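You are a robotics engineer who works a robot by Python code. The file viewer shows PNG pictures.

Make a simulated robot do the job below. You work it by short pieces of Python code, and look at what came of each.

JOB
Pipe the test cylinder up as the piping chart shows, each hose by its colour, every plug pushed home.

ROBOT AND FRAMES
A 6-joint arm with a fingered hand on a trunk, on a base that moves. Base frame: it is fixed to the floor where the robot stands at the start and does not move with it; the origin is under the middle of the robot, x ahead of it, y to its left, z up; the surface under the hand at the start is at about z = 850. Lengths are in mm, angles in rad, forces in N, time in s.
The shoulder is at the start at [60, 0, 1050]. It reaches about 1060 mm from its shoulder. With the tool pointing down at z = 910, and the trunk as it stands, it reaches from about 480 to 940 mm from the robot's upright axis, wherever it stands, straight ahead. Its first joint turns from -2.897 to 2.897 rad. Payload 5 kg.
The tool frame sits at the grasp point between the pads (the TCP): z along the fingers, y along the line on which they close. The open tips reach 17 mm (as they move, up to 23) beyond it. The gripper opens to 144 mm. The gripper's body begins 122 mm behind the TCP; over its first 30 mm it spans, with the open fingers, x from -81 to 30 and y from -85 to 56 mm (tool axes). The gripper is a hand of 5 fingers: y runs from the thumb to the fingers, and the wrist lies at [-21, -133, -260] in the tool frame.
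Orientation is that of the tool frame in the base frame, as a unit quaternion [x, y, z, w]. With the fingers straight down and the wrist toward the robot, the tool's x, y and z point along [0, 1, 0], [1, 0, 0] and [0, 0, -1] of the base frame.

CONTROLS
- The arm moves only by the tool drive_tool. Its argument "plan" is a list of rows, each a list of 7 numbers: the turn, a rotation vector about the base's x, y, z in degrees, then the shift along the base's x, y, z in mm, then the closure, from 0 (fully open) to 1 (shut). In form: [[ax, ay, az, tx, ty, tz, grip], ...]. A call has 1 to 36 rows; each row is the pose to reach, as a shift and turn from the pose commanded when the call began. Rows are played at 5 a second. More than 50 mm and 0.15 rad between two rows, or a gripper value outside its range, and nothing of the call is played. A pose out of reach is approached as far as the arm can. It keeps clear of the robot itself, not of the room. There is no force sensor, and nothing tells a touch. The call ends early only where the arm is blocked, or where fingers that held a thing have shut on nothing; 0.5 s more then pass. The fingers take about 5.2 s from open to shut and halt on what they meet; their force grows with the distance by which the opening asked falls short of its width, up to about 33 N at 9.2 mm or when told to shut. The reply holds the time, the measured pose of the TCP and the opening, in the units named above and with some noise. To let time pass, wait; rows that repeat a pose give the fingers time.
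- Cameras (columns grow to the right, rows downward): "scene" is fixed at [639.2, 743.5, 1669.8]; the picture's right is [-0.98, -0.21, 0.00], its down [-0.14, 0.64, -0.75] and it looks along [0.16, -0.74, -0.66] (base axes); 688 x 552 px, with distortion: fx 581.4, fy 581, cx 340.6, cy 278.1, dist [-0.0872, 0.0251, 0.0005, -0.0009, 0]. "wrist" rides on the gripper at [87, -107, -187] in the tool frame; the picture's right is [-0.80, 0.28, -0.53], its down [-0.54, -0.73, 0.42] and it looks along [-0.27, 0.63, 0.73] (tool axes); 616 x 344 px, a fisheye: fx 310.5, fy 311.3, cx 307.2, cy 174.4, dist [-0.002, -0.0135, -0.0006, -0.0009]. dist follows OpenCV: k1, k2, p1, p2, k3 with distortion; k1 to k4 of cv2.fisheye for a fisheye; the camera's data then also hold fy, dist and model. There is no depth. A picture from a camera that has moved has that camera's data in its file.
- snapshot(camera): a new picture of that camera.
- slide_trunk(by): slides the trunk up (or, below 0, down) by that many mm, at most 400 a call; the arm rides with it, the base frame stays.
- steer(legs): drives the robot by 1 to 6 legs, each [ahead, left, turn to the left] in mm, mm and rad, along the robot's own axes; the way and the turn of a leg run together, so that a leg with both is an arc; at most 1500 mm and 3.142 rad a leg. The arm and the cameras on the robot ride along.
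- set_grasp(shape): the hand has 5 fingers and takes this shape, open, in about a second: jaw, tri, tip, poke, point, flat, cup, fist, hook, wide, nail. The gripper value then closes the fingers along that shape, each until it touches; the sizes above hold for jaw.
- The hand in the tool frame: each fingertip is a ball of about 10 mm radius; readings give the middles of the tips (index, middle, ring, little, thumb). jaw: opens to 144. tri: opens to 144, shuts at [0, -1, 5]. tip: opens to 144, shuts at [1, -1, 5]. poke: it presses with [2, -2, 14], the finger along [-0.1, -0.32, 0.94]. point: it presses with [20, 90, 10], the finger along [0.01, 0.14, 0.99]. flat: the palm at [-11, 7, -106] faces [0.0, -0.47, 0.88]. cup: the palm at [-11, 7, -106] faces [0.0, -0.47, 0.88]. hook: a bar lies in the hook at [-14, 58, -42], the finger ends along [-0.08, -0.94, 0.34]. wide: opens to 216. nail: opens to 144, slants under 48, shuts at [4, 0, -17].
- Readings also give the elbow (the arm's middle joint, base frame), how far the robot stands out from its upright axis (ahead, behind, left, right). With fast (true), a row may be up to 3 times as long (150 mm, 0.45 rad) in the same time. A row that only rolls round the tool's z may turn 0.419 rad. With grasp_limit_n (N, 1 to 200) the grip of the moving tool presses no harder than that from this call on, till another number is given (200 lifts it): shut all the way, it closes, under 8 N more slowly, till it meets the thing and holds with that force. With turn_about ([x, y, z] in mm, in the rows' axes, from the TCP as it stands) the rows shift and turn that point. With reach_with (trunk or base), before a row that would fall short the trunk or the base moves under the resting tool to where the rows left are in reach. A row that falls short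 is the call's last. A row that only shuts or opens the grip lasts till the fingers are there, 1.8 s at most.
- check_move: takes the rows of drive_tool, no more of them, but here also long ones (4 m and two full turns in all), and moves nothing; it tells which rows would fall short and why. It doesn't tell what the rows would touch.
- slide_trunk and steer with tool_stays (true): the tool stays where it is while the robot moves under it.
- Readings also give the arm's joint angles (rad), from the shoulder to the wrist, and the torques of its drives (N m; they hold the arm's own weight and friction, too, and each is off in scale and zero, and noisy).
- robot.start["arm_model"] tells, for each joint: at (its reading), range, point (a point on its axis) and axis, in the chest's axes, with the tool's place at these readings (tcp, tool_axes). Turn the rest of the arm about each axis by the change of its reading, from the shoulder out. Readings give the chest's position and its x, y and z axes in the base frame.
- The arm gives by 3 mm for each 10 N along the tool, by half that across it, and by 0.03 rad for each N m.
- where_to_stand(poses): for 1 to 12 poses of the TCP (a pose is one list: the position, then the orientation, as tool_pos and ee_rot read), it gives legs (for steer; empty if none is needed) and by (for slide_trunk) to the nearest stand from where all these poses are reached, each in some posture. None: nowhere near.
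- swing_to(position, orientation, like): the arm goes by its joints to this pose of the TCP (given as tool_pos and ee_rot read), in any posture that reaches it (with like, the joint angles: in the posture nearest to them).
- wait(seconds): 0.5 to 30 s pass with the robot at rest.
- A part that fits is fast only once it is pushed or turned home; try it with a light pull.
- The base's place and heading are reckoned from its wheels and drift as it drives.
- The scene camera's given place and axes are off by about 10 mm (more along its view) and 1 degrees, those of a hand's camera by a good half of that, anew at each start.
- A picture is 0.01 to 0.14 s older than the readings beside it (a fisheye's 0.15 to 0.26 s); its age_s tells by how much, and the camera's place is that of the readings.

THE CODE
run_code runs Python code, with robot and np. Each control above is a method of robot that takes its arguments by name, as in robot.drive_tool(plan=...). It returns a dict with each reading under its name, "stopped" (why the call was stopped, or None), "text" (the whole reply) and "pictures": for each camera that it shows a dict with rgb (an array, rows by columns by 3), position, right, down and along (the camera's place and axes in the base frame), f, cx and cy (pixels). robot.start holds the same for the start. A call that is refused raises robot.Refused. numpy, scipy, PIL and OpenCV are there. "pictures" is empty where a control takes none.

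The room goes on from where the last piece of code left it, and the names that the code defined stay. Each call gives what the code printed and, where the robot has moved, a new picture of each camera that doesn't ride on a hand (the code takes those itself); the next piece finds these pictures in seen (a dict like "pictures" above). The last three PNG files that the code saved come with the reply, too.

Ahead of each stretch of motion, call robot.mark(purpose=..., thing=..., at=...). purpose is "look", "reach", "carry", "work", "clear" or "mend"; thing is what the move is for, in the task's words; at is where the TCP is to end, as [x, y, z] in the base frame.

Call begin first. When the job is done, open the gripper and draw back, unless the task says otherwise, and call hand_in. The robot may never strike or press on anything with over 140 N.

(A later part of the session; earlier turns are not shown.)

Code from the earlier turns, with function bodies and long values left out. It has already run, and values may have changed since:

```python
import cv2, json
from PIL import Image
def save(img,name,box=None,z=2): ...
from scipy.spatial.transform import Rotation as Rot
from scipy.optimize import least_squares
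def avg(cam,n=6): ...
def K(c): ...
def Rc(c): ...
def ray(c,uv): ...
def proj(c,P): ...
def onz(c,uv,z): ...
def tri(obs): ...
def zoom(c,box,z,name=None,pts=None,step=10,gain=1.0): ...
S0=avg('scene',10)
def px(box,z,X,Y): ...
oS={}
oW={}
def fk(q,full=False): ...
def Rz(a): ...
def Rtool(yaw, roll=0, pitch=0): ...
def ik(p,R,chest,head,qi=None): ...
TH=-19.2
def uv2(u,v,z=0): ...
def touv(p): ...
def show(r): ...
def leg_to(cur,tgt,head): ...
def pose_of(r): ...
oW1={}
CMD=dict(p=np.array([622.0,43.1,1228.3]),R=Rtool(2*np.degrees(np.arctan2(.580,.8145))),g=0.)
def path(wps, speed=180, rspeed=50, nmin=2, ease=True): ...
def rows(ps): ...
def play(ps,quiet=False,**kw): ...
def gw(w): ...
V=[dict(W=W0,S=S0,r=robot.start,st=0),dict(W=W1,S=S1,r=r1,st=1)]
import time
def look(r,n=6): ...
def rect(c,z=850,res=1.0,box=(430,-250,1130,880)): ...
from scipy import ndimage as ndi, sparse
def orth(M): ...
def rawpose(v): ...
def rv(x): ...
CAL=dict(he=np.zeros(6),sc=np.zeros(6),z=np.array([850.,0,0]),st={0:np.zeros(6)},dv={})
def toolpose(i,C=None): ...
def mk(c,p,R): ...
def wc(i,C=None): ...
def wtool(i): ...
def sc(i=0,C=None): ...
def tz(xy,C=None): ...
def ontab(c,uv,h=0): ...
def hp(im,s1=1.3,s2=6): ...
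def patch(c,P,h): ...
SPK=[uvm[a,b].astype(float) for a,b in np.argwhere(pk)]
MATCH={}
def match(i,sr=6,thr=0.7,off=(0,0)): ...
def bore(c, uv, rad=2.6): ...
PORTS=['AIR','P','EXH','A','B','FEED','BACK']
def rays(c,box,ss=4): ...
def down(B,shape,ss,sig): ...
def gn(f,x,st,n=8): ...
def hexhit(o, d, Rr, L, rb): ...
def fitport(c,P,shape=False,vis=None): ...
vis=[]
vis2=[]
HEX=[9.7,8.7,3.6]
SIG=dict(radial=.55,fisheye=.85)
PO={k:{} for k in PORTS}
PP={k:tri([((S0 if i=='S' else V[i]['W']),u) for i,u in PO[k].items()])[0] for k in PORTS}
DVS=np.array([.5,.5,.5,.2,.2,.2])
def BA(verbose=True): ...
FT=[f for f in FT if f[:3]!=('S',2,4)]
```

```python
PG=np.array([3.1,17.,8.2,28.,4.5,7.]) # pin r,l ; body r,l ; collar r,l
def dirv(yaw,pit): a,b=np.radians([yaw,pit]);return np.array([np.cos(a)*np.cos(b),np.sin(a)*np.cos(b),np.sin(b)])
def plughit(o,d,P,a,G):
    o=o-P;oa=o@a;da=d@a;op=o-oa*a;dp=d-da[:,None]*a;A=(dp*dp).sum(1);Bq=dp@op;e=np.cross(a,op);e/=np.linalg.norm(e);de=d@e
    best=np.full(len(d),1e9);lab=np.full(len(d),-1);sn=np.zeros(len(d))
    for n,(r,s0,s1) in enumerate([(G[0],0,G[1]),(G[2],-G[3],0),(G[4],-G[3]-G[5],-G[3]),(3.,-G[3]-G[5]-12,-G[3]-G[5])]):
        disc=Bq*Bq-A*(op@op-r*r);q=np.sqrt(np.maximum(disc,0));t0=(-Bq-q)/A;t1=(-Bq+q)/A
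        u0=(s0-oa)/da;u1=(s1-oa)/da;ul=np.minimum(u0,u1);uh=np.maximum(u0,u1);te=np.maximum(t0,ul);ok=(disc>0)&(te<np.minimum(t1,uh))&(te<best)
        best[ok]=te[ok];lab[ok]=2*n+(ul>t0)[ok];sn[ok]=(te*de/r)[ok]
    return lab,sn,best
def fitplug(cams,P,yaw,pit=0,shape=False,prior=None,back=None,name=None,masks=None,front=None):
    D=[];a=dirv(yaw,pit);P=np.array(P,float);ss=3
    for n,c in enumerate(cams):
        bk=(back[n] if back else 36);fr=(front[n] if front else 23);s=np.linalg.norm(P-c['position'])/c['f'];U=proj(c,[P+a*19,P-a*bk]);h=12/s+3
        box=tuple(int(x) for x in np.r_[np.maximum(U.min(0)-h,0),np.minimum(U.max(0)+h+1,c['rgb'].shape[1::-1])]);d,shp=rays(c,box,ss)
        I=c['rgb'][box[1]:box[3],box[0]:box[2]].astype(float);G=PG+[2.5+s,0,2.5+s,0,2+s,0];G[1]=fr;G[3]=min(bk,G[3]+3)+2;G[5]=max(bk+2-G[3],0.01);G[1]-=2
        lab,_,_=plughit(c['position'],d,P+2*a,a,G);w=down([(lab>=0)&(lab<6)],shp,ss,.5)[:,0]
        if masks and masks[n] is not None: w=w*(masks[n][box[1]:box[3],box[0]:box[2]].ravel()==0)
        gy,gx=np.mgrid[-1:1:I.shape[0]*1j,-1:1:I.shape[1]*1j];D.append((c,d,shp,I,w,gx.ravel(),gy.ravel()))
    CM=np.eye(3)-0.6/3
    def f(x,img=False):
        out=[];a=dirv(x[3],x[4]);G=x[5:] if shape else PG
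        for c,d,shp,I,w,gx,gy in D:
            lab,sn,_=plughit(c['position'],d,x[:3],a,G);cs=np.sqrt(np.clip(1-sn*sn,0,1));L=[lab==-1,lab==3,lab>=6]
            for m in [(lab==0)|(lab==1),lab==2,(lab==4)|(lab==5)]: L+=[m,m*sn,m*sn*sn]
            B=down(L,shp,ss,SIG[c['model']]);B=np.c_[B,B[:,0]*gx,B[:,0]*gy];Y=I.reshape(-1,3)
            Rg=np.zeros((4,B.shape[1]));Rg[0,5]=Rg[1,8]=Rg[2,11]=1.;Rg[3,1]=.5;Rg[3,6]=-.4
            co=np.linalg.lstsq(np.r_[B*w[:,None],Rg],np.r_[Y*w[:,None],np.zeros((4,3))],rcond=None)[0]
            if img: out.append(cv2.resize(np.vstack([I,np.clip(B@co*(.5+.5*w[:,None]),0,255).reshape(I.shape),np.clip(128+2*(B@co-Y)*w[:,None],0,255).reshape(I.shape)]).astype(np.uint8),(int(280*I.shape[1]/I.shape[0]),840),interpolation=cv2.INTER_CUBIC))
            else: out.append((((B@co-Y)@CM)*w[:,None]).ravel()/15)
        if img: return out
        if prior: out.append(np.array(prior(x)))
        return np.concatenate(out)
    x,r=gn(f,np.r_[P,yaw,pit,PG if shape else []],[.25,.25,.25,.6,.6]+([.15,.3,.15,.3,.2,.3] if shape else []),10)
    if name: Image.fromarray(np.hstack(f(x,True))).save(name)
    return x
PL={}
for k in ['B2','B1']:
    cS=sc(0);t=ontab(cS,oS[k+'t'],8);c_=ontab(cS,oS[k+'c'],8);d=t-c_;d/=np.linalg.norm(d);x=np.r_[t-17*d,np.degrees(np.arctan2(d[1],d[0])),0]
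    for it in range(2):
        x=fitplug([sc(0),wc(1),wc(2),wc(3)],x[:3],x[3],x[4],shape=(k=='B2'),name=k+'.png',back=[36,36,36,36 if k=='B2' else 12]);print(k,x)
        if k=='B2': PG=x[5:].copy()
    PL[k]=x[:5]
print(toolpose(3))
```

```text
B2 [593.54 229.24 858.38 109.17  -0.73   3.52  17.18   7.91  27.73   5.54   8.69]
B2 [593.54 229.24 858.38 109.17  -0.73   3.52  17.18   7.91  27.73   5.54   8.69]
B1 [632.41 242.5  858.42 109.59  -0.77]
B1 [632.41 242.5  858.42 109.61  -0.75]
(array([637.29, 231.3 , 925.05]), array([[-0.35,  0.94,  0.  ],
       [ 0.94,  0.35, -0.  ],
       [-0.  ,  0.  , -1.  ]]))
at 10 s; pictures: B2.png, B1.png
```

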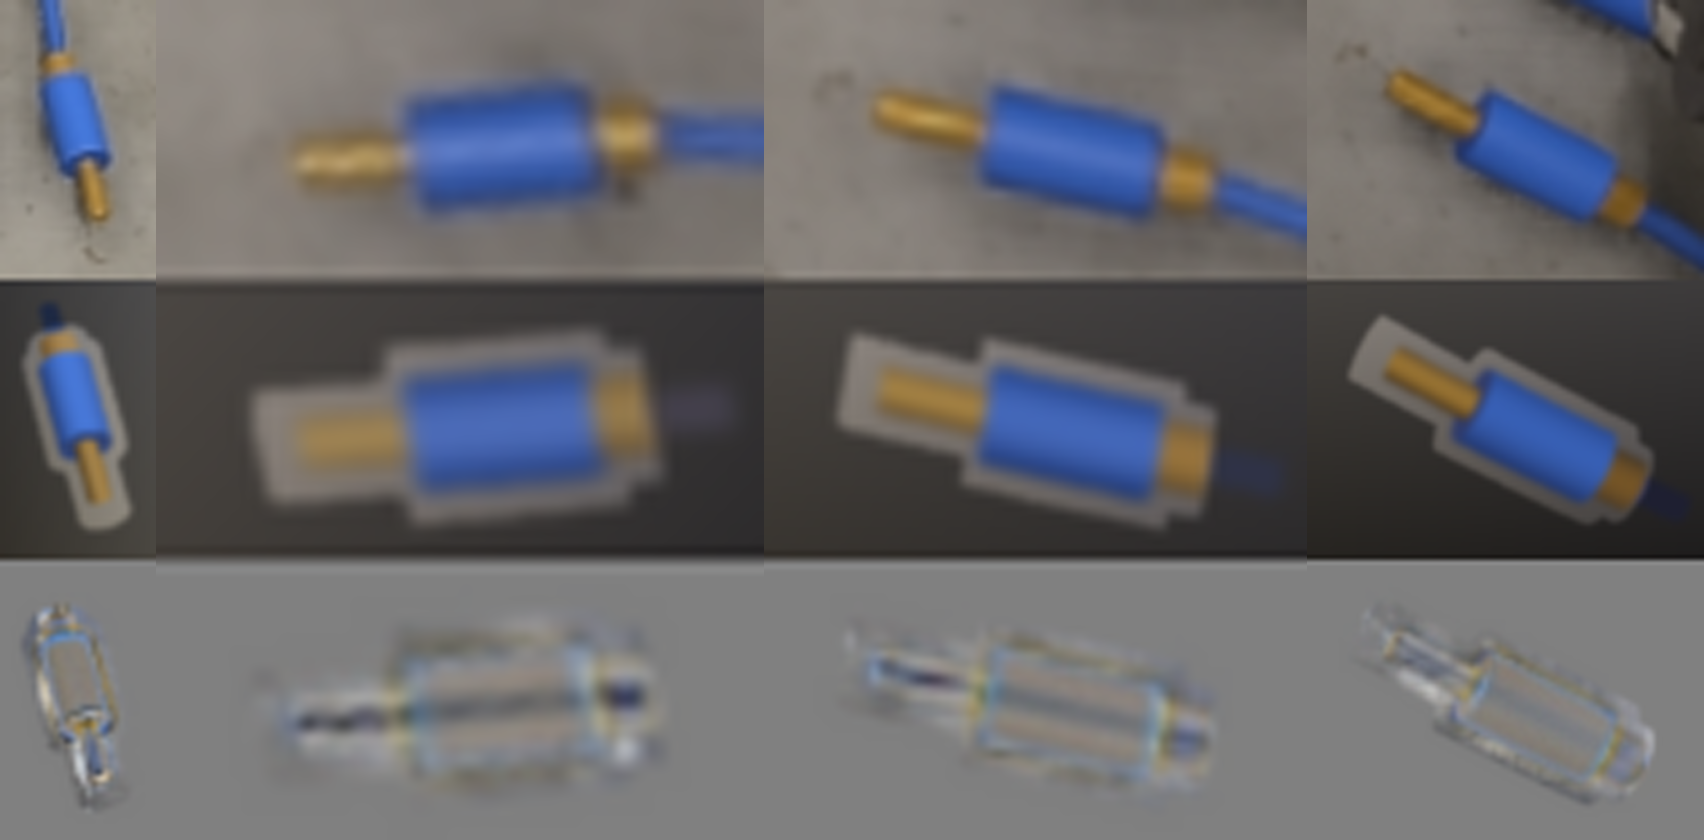

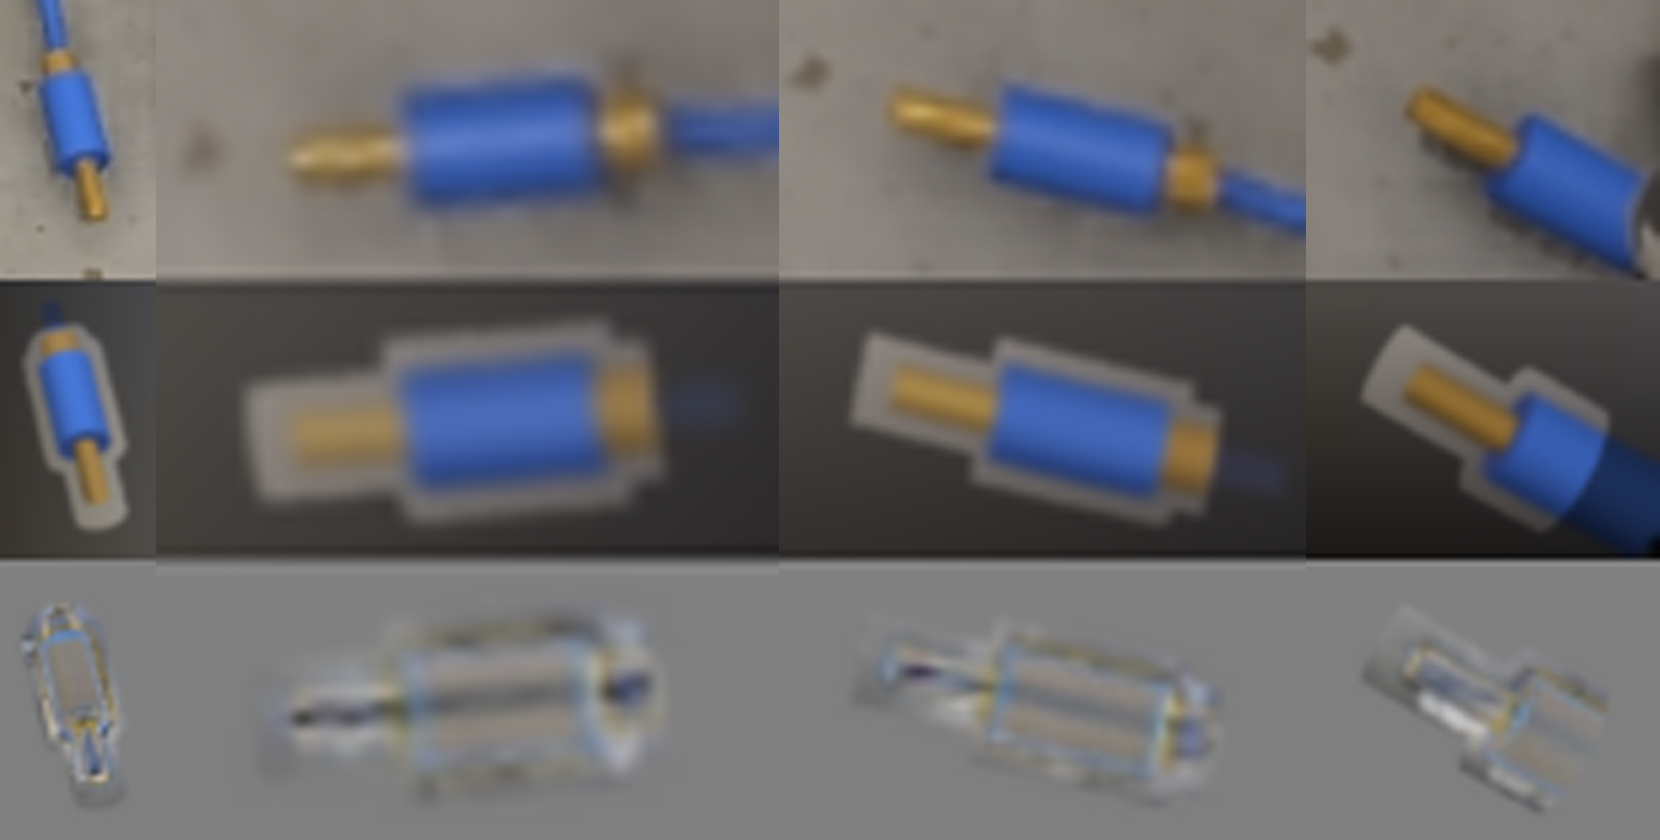

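```python
a=zoom(V[3]['W'],(275,100,385,300),5,gain=1.8);b=zoom(V[3]['S'],(350,355,475,455),10,gain=1.8)[:,:1100]
Image.fromarray(np.hstack([a,b])).save('a.png')
p,R=toolpose(3)
for n,us,uw in [('pip',(384,424.6),(329.5,144)),('dip',(390,435.5),(302.5,181)),('thumb ip',(435.7,419),(289.5,277))]:
    P,e=tri([(sc(3),us),(wc(3),uw)]);print(n,R.T@(P-p),e)
```

```text
pip [ 27.84  45.12 -50.91] [array([-0.1, -0.3]), array([-0.6, -0.1])]
dip [ 23.95  33.44 -15.39] [array([-0.1, -0.4]), array([-0.8, -0.1])]
thumb ip [  9.75 -39.43 -19.23] [array([0.1, 0.1]), array([0.3, 0. ])]
at 10 s; pictures: a.png
```

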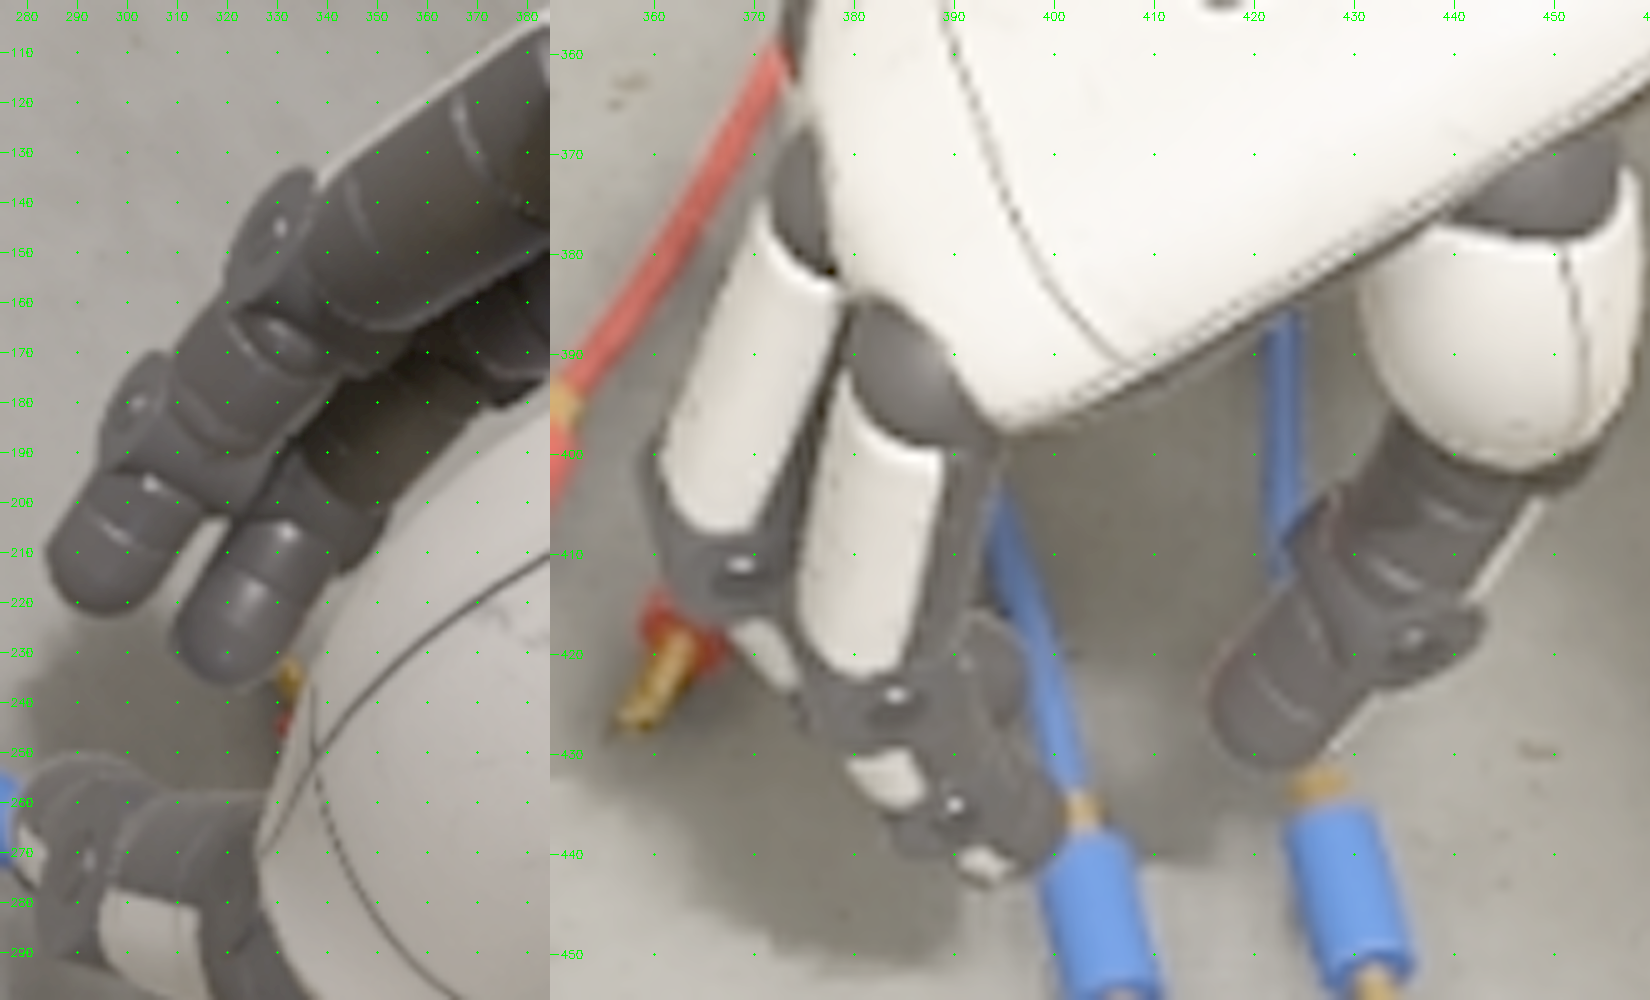

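```python
PG=np.array([3.3,17.1,8.,28.,5.2,8.3])
def aim(p,R,i):
    pt,Rt=toolpose(i);c=V[i]['r']['cmd'];return np.array(p)-(pt-c['p']),R@Rt.T@c['R']
def grasp_pose(x,side=0.,front=18.,pitch=3,h=15.8):
    Rp=Rtool(x[3]);p=x[:3]-Rp[:,0]*(front+0.3)+Rp[:,1]*side;p[2]=tz(p)[0]+h;return p,Rtool(x[3],0,pitch)
p,R=aim(*grasp_pose(PL['B1'],1.7),3);print(p)
robot.mark(purpose='reach',thing='blue hose plug',at=p.tolist())
r=play(path([(p+[0,0,22],R,gw(26)),(p,R,gw(26))],speed=60));S,W=look(r)
def loc(i=None,ports=(),verbose=False,sr=5):
    i=len(V)-1 if i is None else i;match(i,sr,.7);BA1(i);match(i,3,.7);BA1(i)
    vis=[]
    for k in ports:
        u,x,e=fitport(wc(i),PP[k],vis=vis);print('port',k,u,x,round(e,1));PO[k][i]=u
    if vis: Image.fromarray(np.hstack(vis)).save('ports.png')
    p,R=toolpose(i);print('dv',CAL['dv'].get(i),'true',p,touv(p),'ypr',Rot.from_matrix(R@np.diag([1,-1,-1.])).as_euler('ZYX',degrees=True));return i
def BA1(i):
    if len(MATCH[i])<3: print('few matches');return
    cS=sc(0);X=[]
    for o in MATCH[i]:
        Q=[ontab(cS,SPK[o[0]])]+[ontab(wc(n),m[1]) for n in MATCH if n!=i for m in MATCH[n] if m[0]==o[0]];X.append(np.mean(Q,0))
    U=np.array([o[1] for o in MATCH[i]])
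    def f(x):
        C=dict(CAL);C['dv']={i:x};return np.r_[(proj(wc(i,C),X)-U).ravel()/.25,x/DVS]
    s=least_squares(f,np.zeros(6),loss='soft_l1',f_scale=2,diff_step=None);CAL['dv'][i]=s.x
i=loc();save(W['rgb'],'w.png');zoom(S,(355,400,475,490),9,'a.png',gain=1.4);
```

```text
[640.38 224.13 866.76]
stopped None
time 11.4
tool_pos [640.9, 225.8, 868.7]
ee_rot [0.575, 0.818, 0.018, -0.022]
grip_width 25.9
fingertips [[12.9, 23.0, 6.1], [-13.3, 23.4, 4.9], [-34.9, -9.7, -79.0], [-50.6, -11.7, -87.6], [-0.4, -25.0, 4.2]]
joint angles [0.778, -0.037, 0.0, 2.445, 0.578, 1.073, -2.337]
joint torques [0.79, -11.71, 0.4, -13.27, 1.93, 1.53, -0.26]
robot x, y, heading [321.5, 458.3, -0.33]
chest position [324.1, 462.5, 1049.7]
cmd [640.38 224.13 866.76]
view 4
4 40 [ 0.2  -0.04] [0.37 0.23]
4 40 [-0.02  0.01] [0.18 0.19]
dv [ 0.34  0.11 -0.17 -0.03  0.05  0.06] true [641.22 225.91 868.4 ] [531.26 424.22 868.4 ] ypr [109.87  -3.18  -0.16]
at 11 s; pictures: scene, w.png, a.png
```

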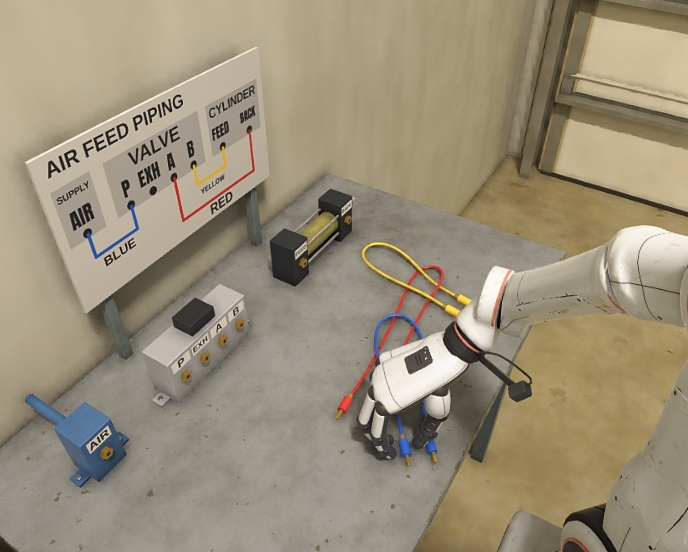

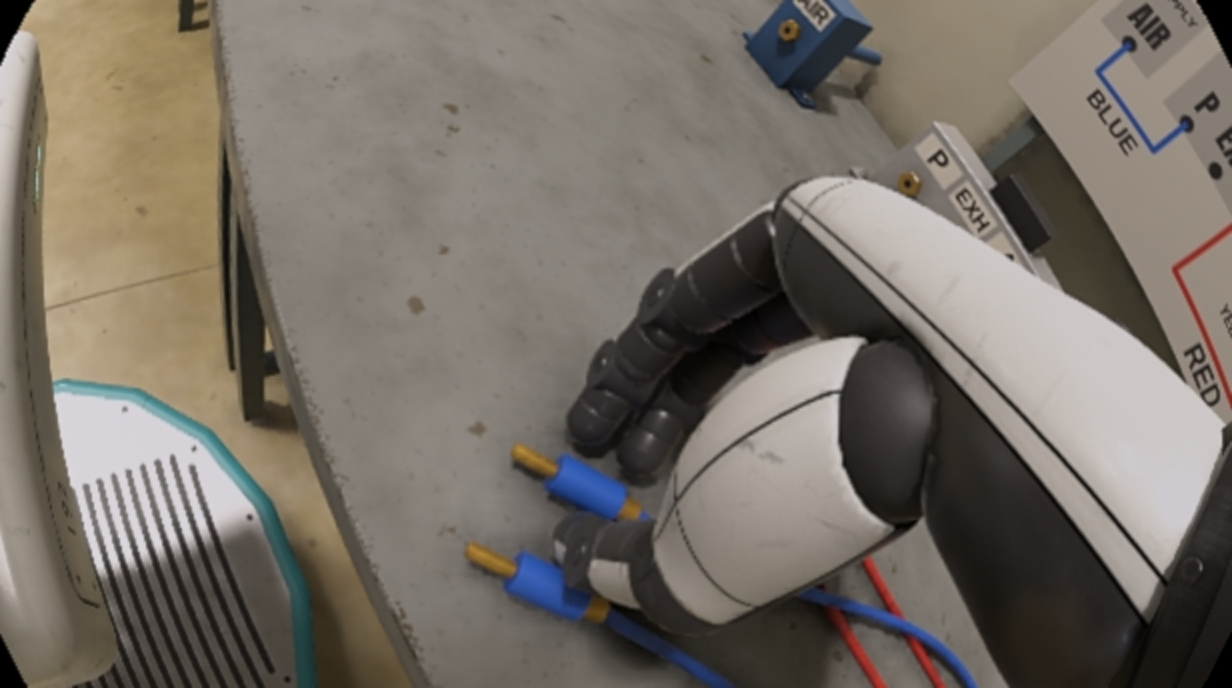

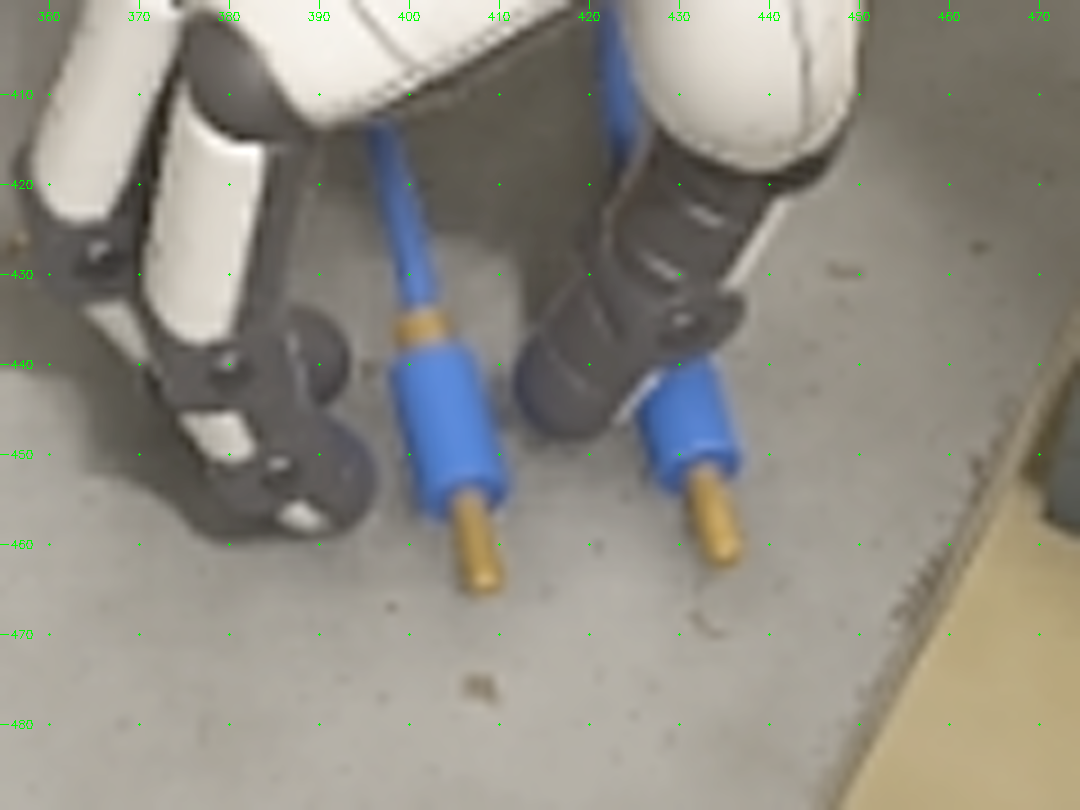

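```python
p=CMD['p']-Rtool(109.6)[:,1]*2.0+[0,0,0.5];R=CMD['R']
r=play([(p,R,gw(20)),(p,R,1.0)]);S,W=look(r);i=loc(ports=['AIR','P'])
x=PL['B1'];x=fitplug([sc(i),wc(i)],x[:3],x[3],0,back=[36,26],name='fit.png');print(x)
def inhand(x,i):
    p,R=toolpose(i);a=R.T@dirv(x[3],x[4]);return np.r_[R.T@(x[:3]-p),np.degrees(np.arctan2(a[1],a[0])),np.degrees(np.arcsin(a[2]))]
H=inhand(x,i);print('in hand',H)
Image.fromarray(np.hstack([zoom(W,(235,185,345,295),7,gain=1.4),zoom(S,(355,390,465,500),7,gain=1.4)])).save('a.png')
```

```text
stopped None
time 12.5
tool_pos [639.2, 224.8, 866.5]
ee_rot [0.574, 0.818, 0.018, -0.022]
grip_width 16.0
fingertips [[11.0, 15.2, 4.0], [-12.8, 16.1, 4.1], [-35.3, -9.1, -89.3], [-51.4, -9.0, -97.3], [0.3, -11.9, 2.3]]
joint angles [0.785, -0.037, 0.0, 2.445, 0.574, 1.075, -2.342]
joint torques [-0.6, -11.25, -0.12, -13.71, 1.69, 1.58, -0.25]
robot x, y, heading [321.5, 458.3, -0.33]
chest position [324.0, 462.5, 1049.7]
cmd [638.49 223.46 867.26]
view 5
5 40 [-0.48 -0.22] [0.51 0.3 ]
5 41 [0.   0.03] [0.21 0.2 ]
port AIR [393.36  13.69] [-0.27 -0.62] 6.2
port P [453.08  90.51] [ 0.21 -0.06] 7.3
dv [-0.41  0.    0.87 -0.06 -0.03 -0.01] true [638.94 224.9  867.62] [529.44 422.52 867.62] ypr [109.85  -3.11  -0.21]
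[631.88 242.77 858.3  116.23  -1.08]
in hand [18.67 -0.62 10.34 -6.42  4.15]
at 13 s; pictures: scene, ports.png, fit.png, a.png
```

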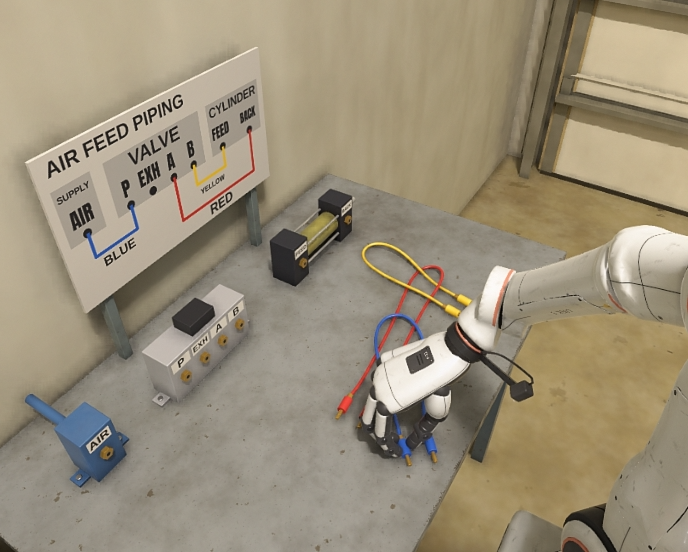

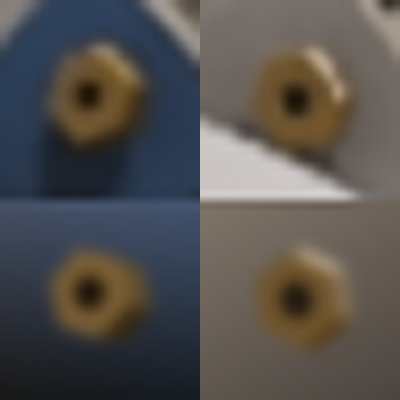

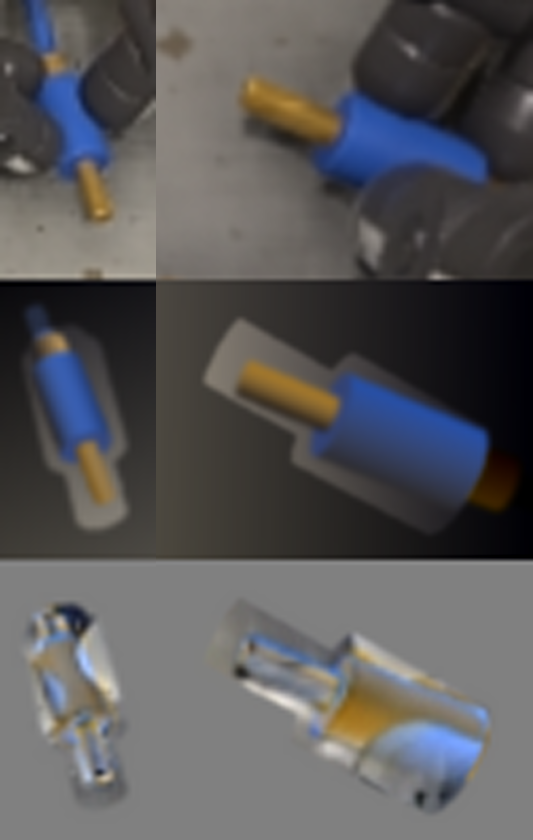

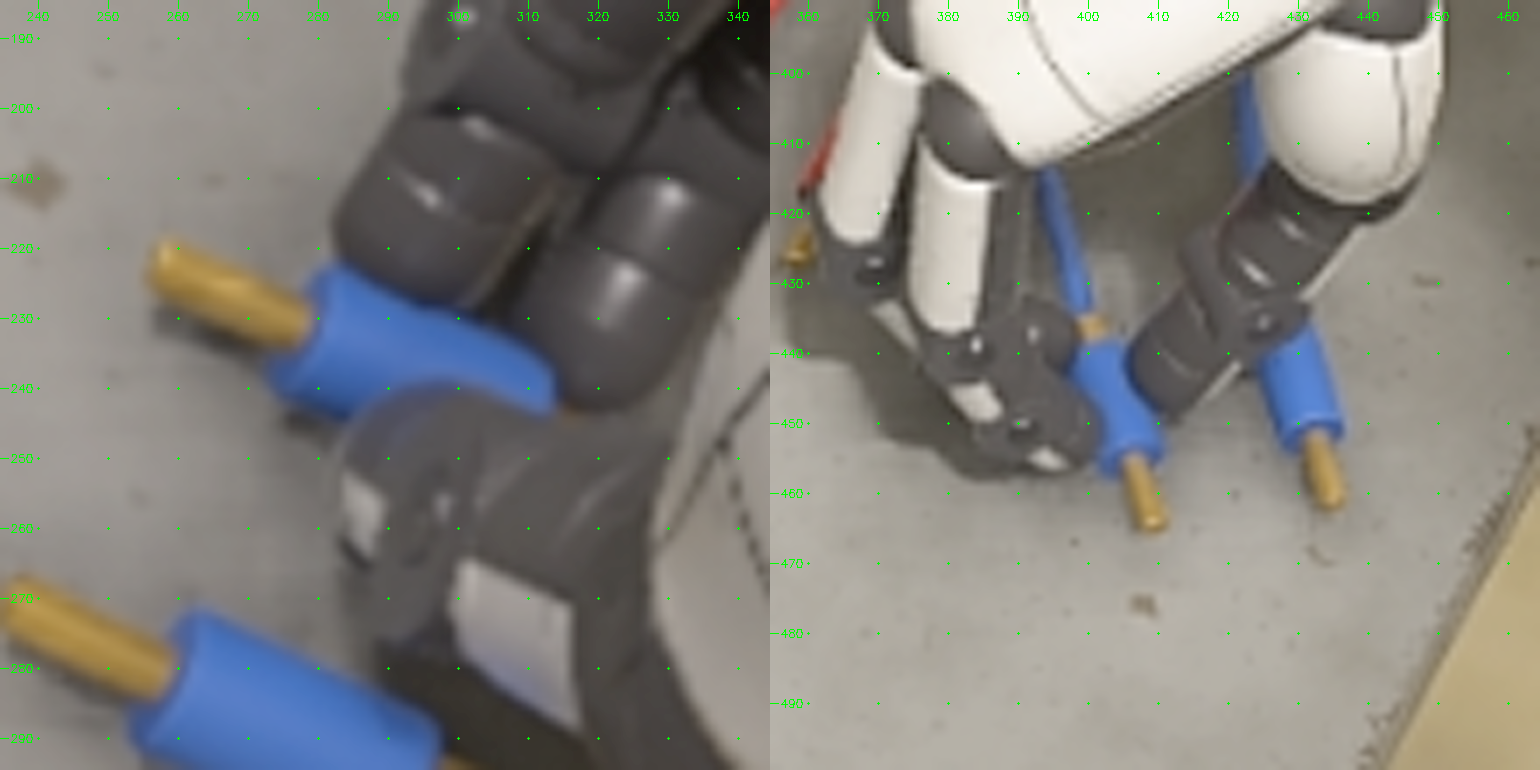

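```python
for i_,L in [(3,[('idx',(394.0,436.8),(295.8,210.8))]),(4,[('idx',(390,452.5),(295.5,211.3)),('mid',(387.5,439.6),(320.7,225))]),(5,[('idx',(395.3,450.5),(294.5,217.3)),('mid',(393,438.3),(320,231.5))])]:
    p,R=toolpose(i_)
    for n,us,uw in L:
        P,e=tri([(sc(i_),us),(wc(i_),uw)]);print(i_,n,P,R.T@(P-p),e)
Image.fromarray(np.hstack([zoom(V[j]['W'],(260,185,345,305),6,gain=2) for j in (3,4,5)])).save('a.png')
Image.fromarray(np.vstack([zoom(V[j]['S'],(365,420,445,465),11,gain=1.6) for j in (4,5)])).save('b.png')
print(r['text'])
```

```text
3 idx [654.92 250.51 916.78] [11.86 23.22  8.29] [array([-0.2, -0.4]), array([-0.9, -0.1])]
4 idx [658.16 244.79 862.01] [11.62 22.32  7.11] [array([0., 0.]), array([0.1, 0. ])]
4 mid [665.6  222.68 863.42] [-11.58  21.82   4.41] [array([-0. , -0.1]), array([-0.3, -0. ])]
5 idx [650.13 240.9  863.42] [11.01 15.94  4.86] [array([0.1, 0.3]), array([0.7, 0. ])]
5 mid [657.25 218.98 864.13] [-11.95  15.2    2.9 ] [array([-0. , -0.1]), array([-0.3, -0. ])]
time: 12.5
tool_pos: [639.2, 224.8, 866.5]
ee_rot: [0.574, 0.818, 0.018, -0.022]
grip_width: 16.0
shape: tri
fingertips: [[11.0, 15.2, 4.0], [-12.8, 16.1, 4.1], [-35.3, -9.1, -89.3], [-51.4, -9.0, -97.3], [0.3, -11.9, 2.3]]
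joint angles: [0.785, -0.037, 0.0, 2.445, 0.574, 1.075, -2.342]
joint torques: [-0.6, -11.25, -0.12, -13.71, 1.69, 1.58, -0.25]
elbow: [392.2, 417.5, 1409.5]
joints allow a turn about the tool's z of: [0.175, -0.873]
trunk travel left (down, up): [-459.0, 131.0]
robot x, y, heading: [321.5, 458.3, -0.33]
stands out: [460.0, 319.0, 319.0, 319.0]
chest position: [324.0, 462.5, 1049.7]
chest axes: [[0.9456, -0.3252, -0.0002], [0.3252, 0.9456, 0.0], [0.0002, -0.0001, 1.0]]
at 13 s; pictures: a.png, b.png
```

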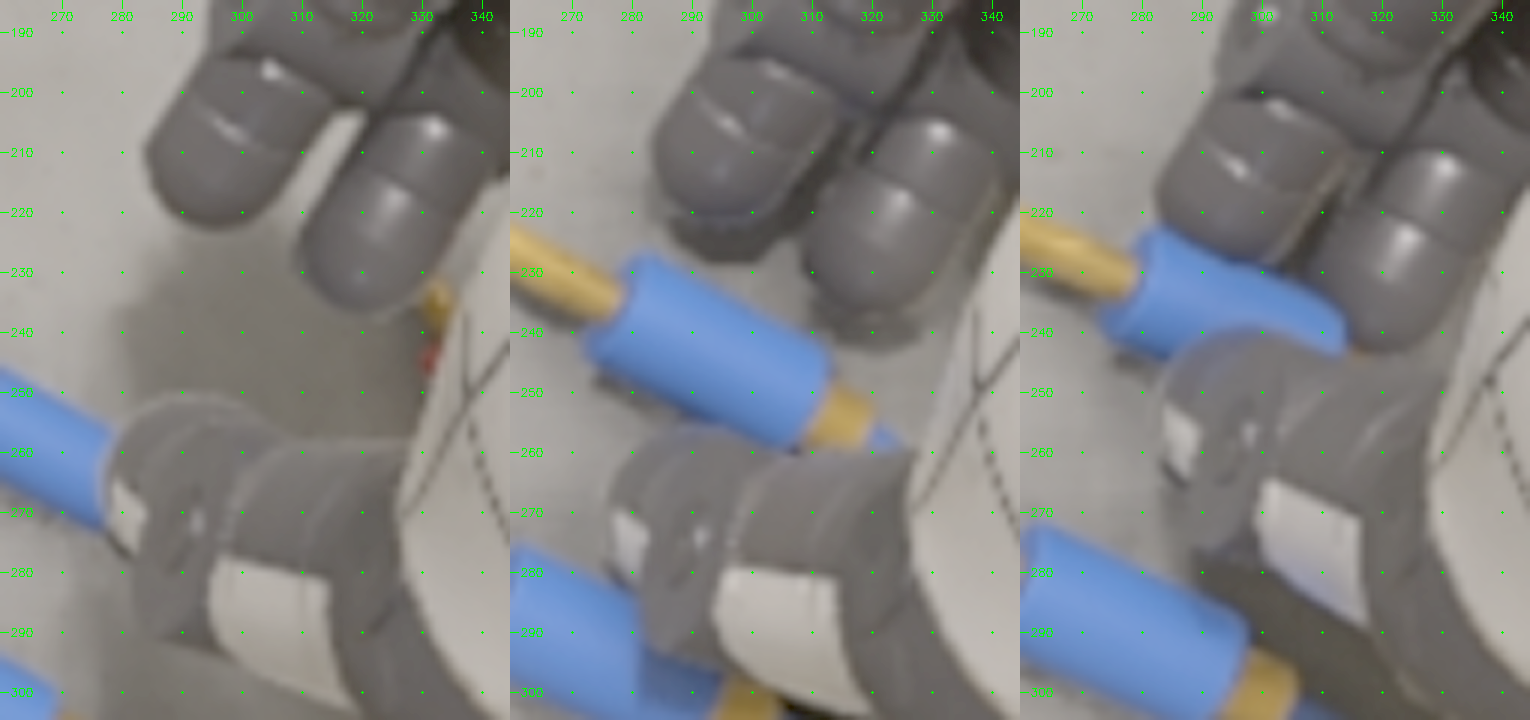

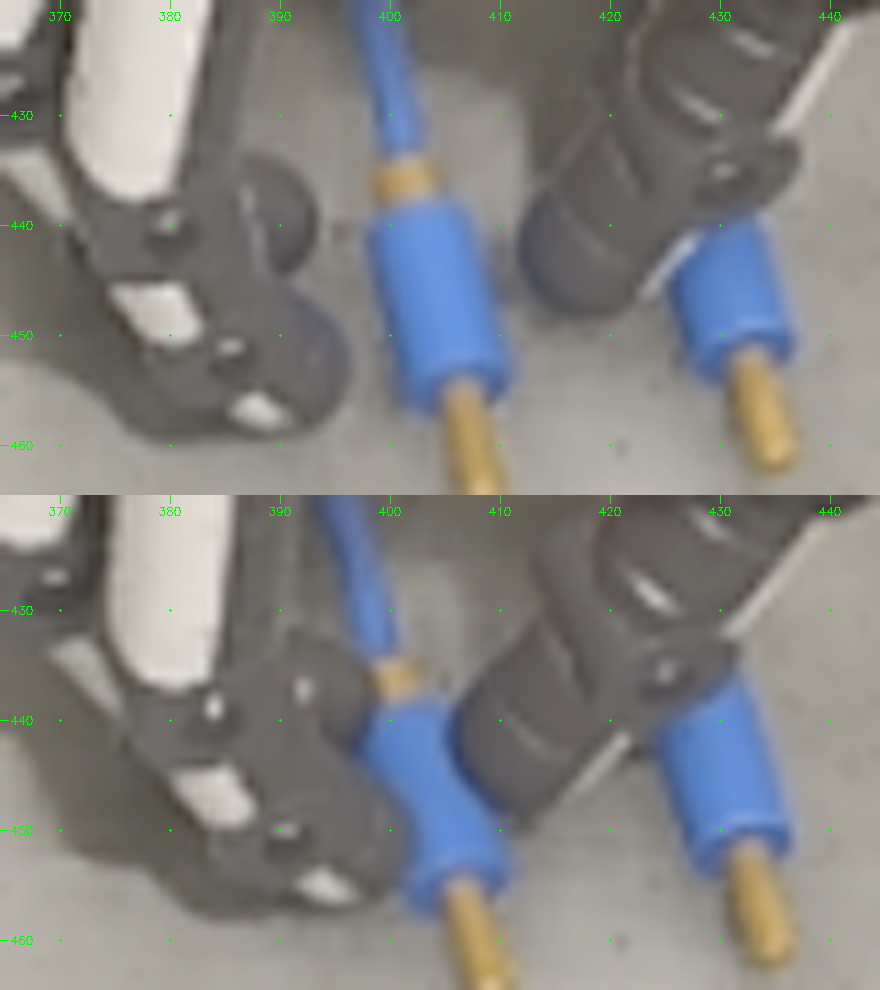

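```python
robot.mark(purpose='carry',thing='blue hose plug to port P',at=(PP['P']+uv2(-45,0,9)).tolist())
r=play(path([(CMD['p']+[0,0,20],CMD['R'],1.)],speed=45));S,W=look(r);i=loc()
def dark(c,thr=120):
    im=c['rgb'].astype(int);m=((im.max(-1)-im.min(-1))<0.22*im.max(-1)+4)&(im.max(-1)<thr*np.median(im.max(-1)[150:300,100:300])/150)
    return ndi.binary_dilation(ndi.binary_opening(m,iterations=2),iterations=2)
def toworld(H,i):
    p,R=toolpose(i);a=R@dirv(H[3],H[4]);return np.r_[p+R@H[:3],np.degrees(np.arctan2(a[1],a[0])),np.degrees(np.arcsin(a[2]))]
for j in (5,i):
    x=toworld(H,j);cams=[sc(j),wc(j)];x=fitplug(cams,x[:3],x[3],x[4],back=[36,28],name='fit%d.png'%j,masks=[dark(c) for c in cams]);print(x,inhand(x,j))
Image.fromarray(np.hstack([zoom(V[j]['W'],(245,195,345,285),7,gain=1.4) for j in (5,i)])).save('a.png')
```

```text
stopped None
time 13.6
tool_pos [638.7, 224.5, 887.4]
ee_rot [0.574, 0.818, 0.017, -0.023]
grip_width 9.4
fingertips [[11.5, 14.7, 4.8], [-12.5, 15.0, 4.8], [-36.4, -8.1, -88.8], [-51.4, -9.0, -97.3], [-0.3, -14.2, 4.4]]
joint angles [0.785, -0.084, 0.0, 2.431, 0.525, 1.124, -2.3]
joint torques [-0.74, -10.53, -0.07, -14.83, 2.23, 1.95, -0.17]
robot x, y, heading [321.5, 458.3, -0.33]
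chest position [324.1, 462.4, 1049.7]
cmd [638.49 223.46 887.26]
view 6
6 41 [-0.37 -0.2 ] [0.45 0.19]
6 41 [-0. -0.] [0.17 0.15]
dv [ 0.22  0.3   0.1  -0.2  -0.15  0.  ] true [638.79 224.76 887.64] [529.34 422.33 887.64] ypr [109.86  -2.93  -0.15]
[632.61 243.08 858.05 115.61   0.58] [18.71  0.18 10.6  -5.77  2.49]
[630.22 242.79 876.17 117.6    1.31] [19.25 -1.97 12.47 -7.75  1.57]
at 14 s; pictures: scene, fit5.png, fit6.png, a.png
```

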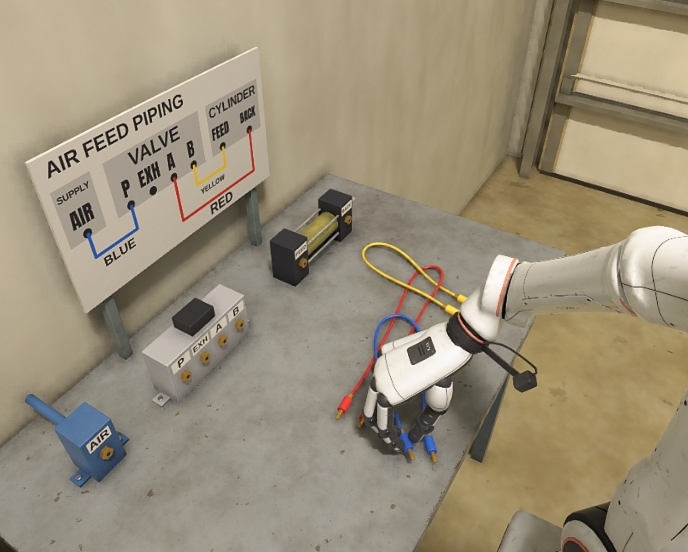

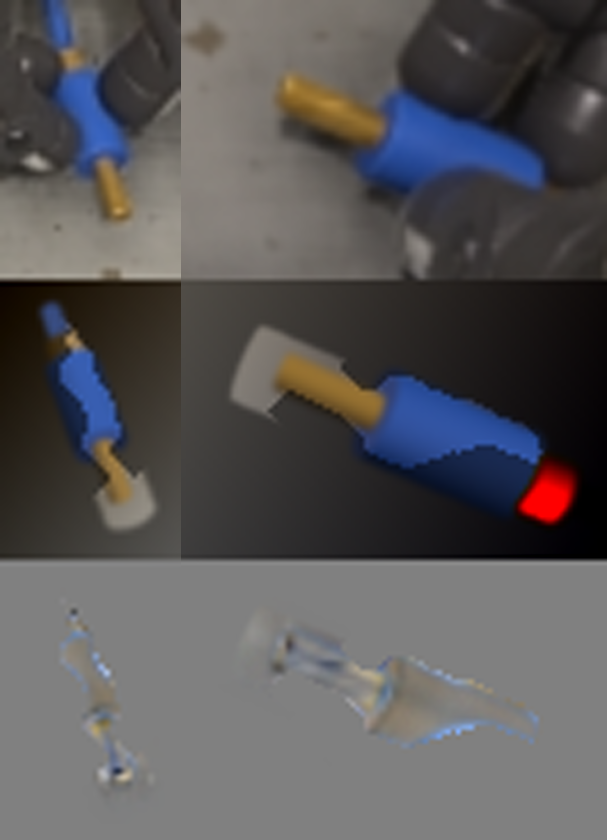

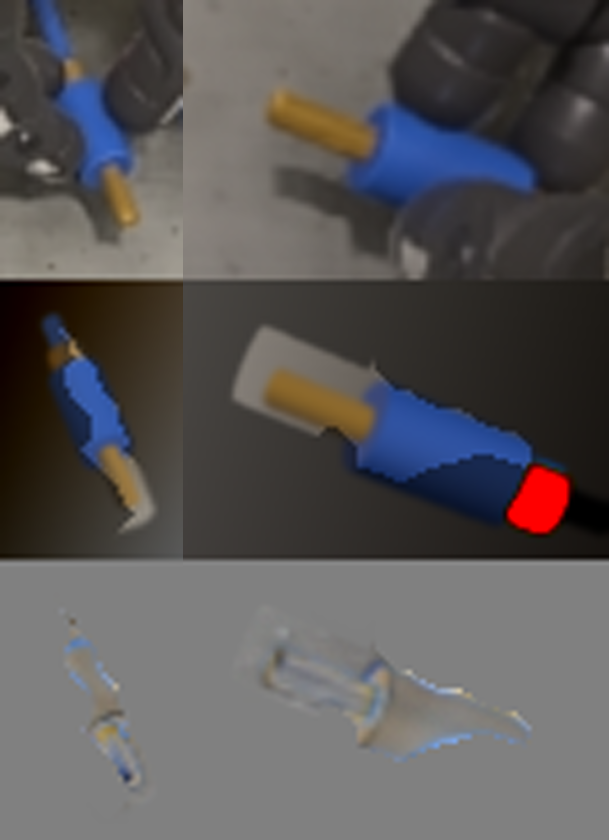

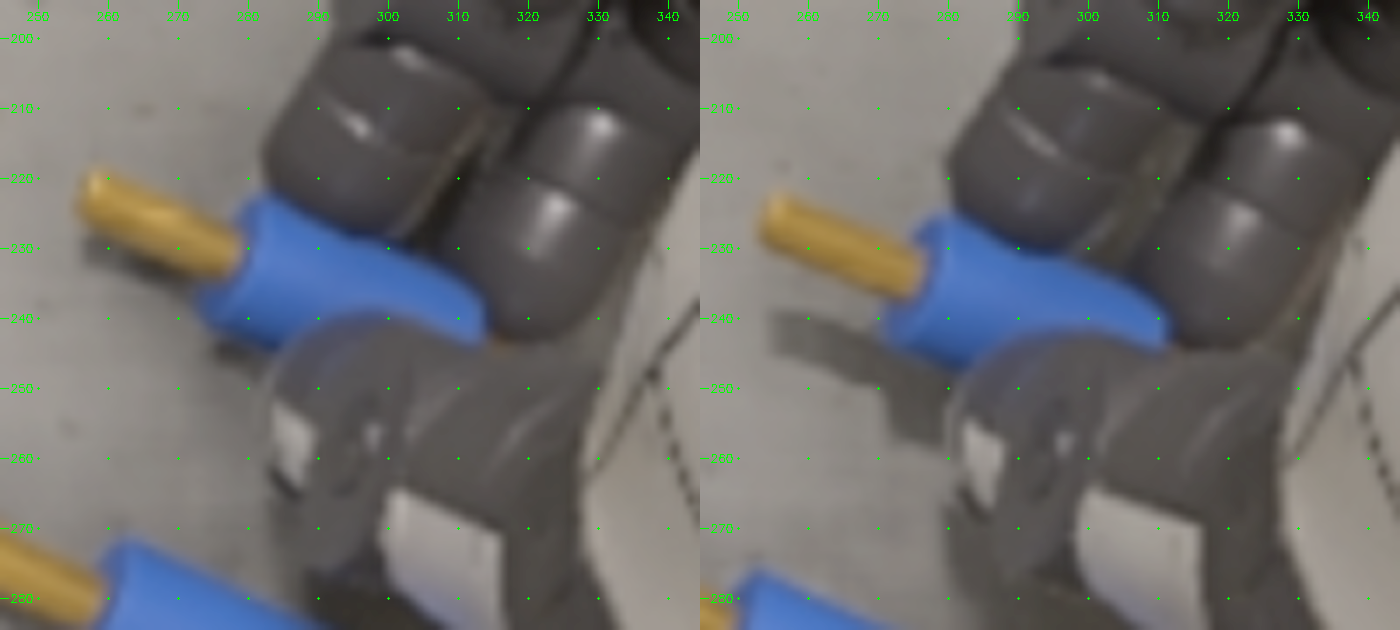

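```python
time.sleep(2.0)
Wb=avg('wrist',6)
def shift(A,B,box):
    a=A['rgb'][box[1]:box[3],box[0]:box[2]].astype(np.float32);b=B['rgb'][box[1]-5:box[3]+5,box[0]-5:box[2]+5].astype(np.float32)
    f=lambda im:cv2.resize(im[...,0]-im[...,2],None,fx=10,fy=10,interpolation=cv2.INTER_CUBIC)
    M=cv2.matchTemplate(f(b),f(a),cv2.TM_CCOEFF_NORMED);y,x=np.unravel_index(M.argmax(),M.shape);return (x-50)/10,(y-50)/10,M.max()
print(shift(V[6]['W'],Wb,(248,217,268,236)),shift(V[6]['W'],Wb,(266,220,290,250)))
Image.fromarray(np.hstack([zoom(w_,(245,195,345,285),7,gain=1.4) for w_ in (V[6]['W'],Wb)])).save('a.png')
```

```text
(np.float64(0.0), np.float64(0.0), np.float32(0.9997313)) (np.float64(0.0), np.float64(0.0), np.float32(0.9999416))
at 14 s; pictures: a.png
```

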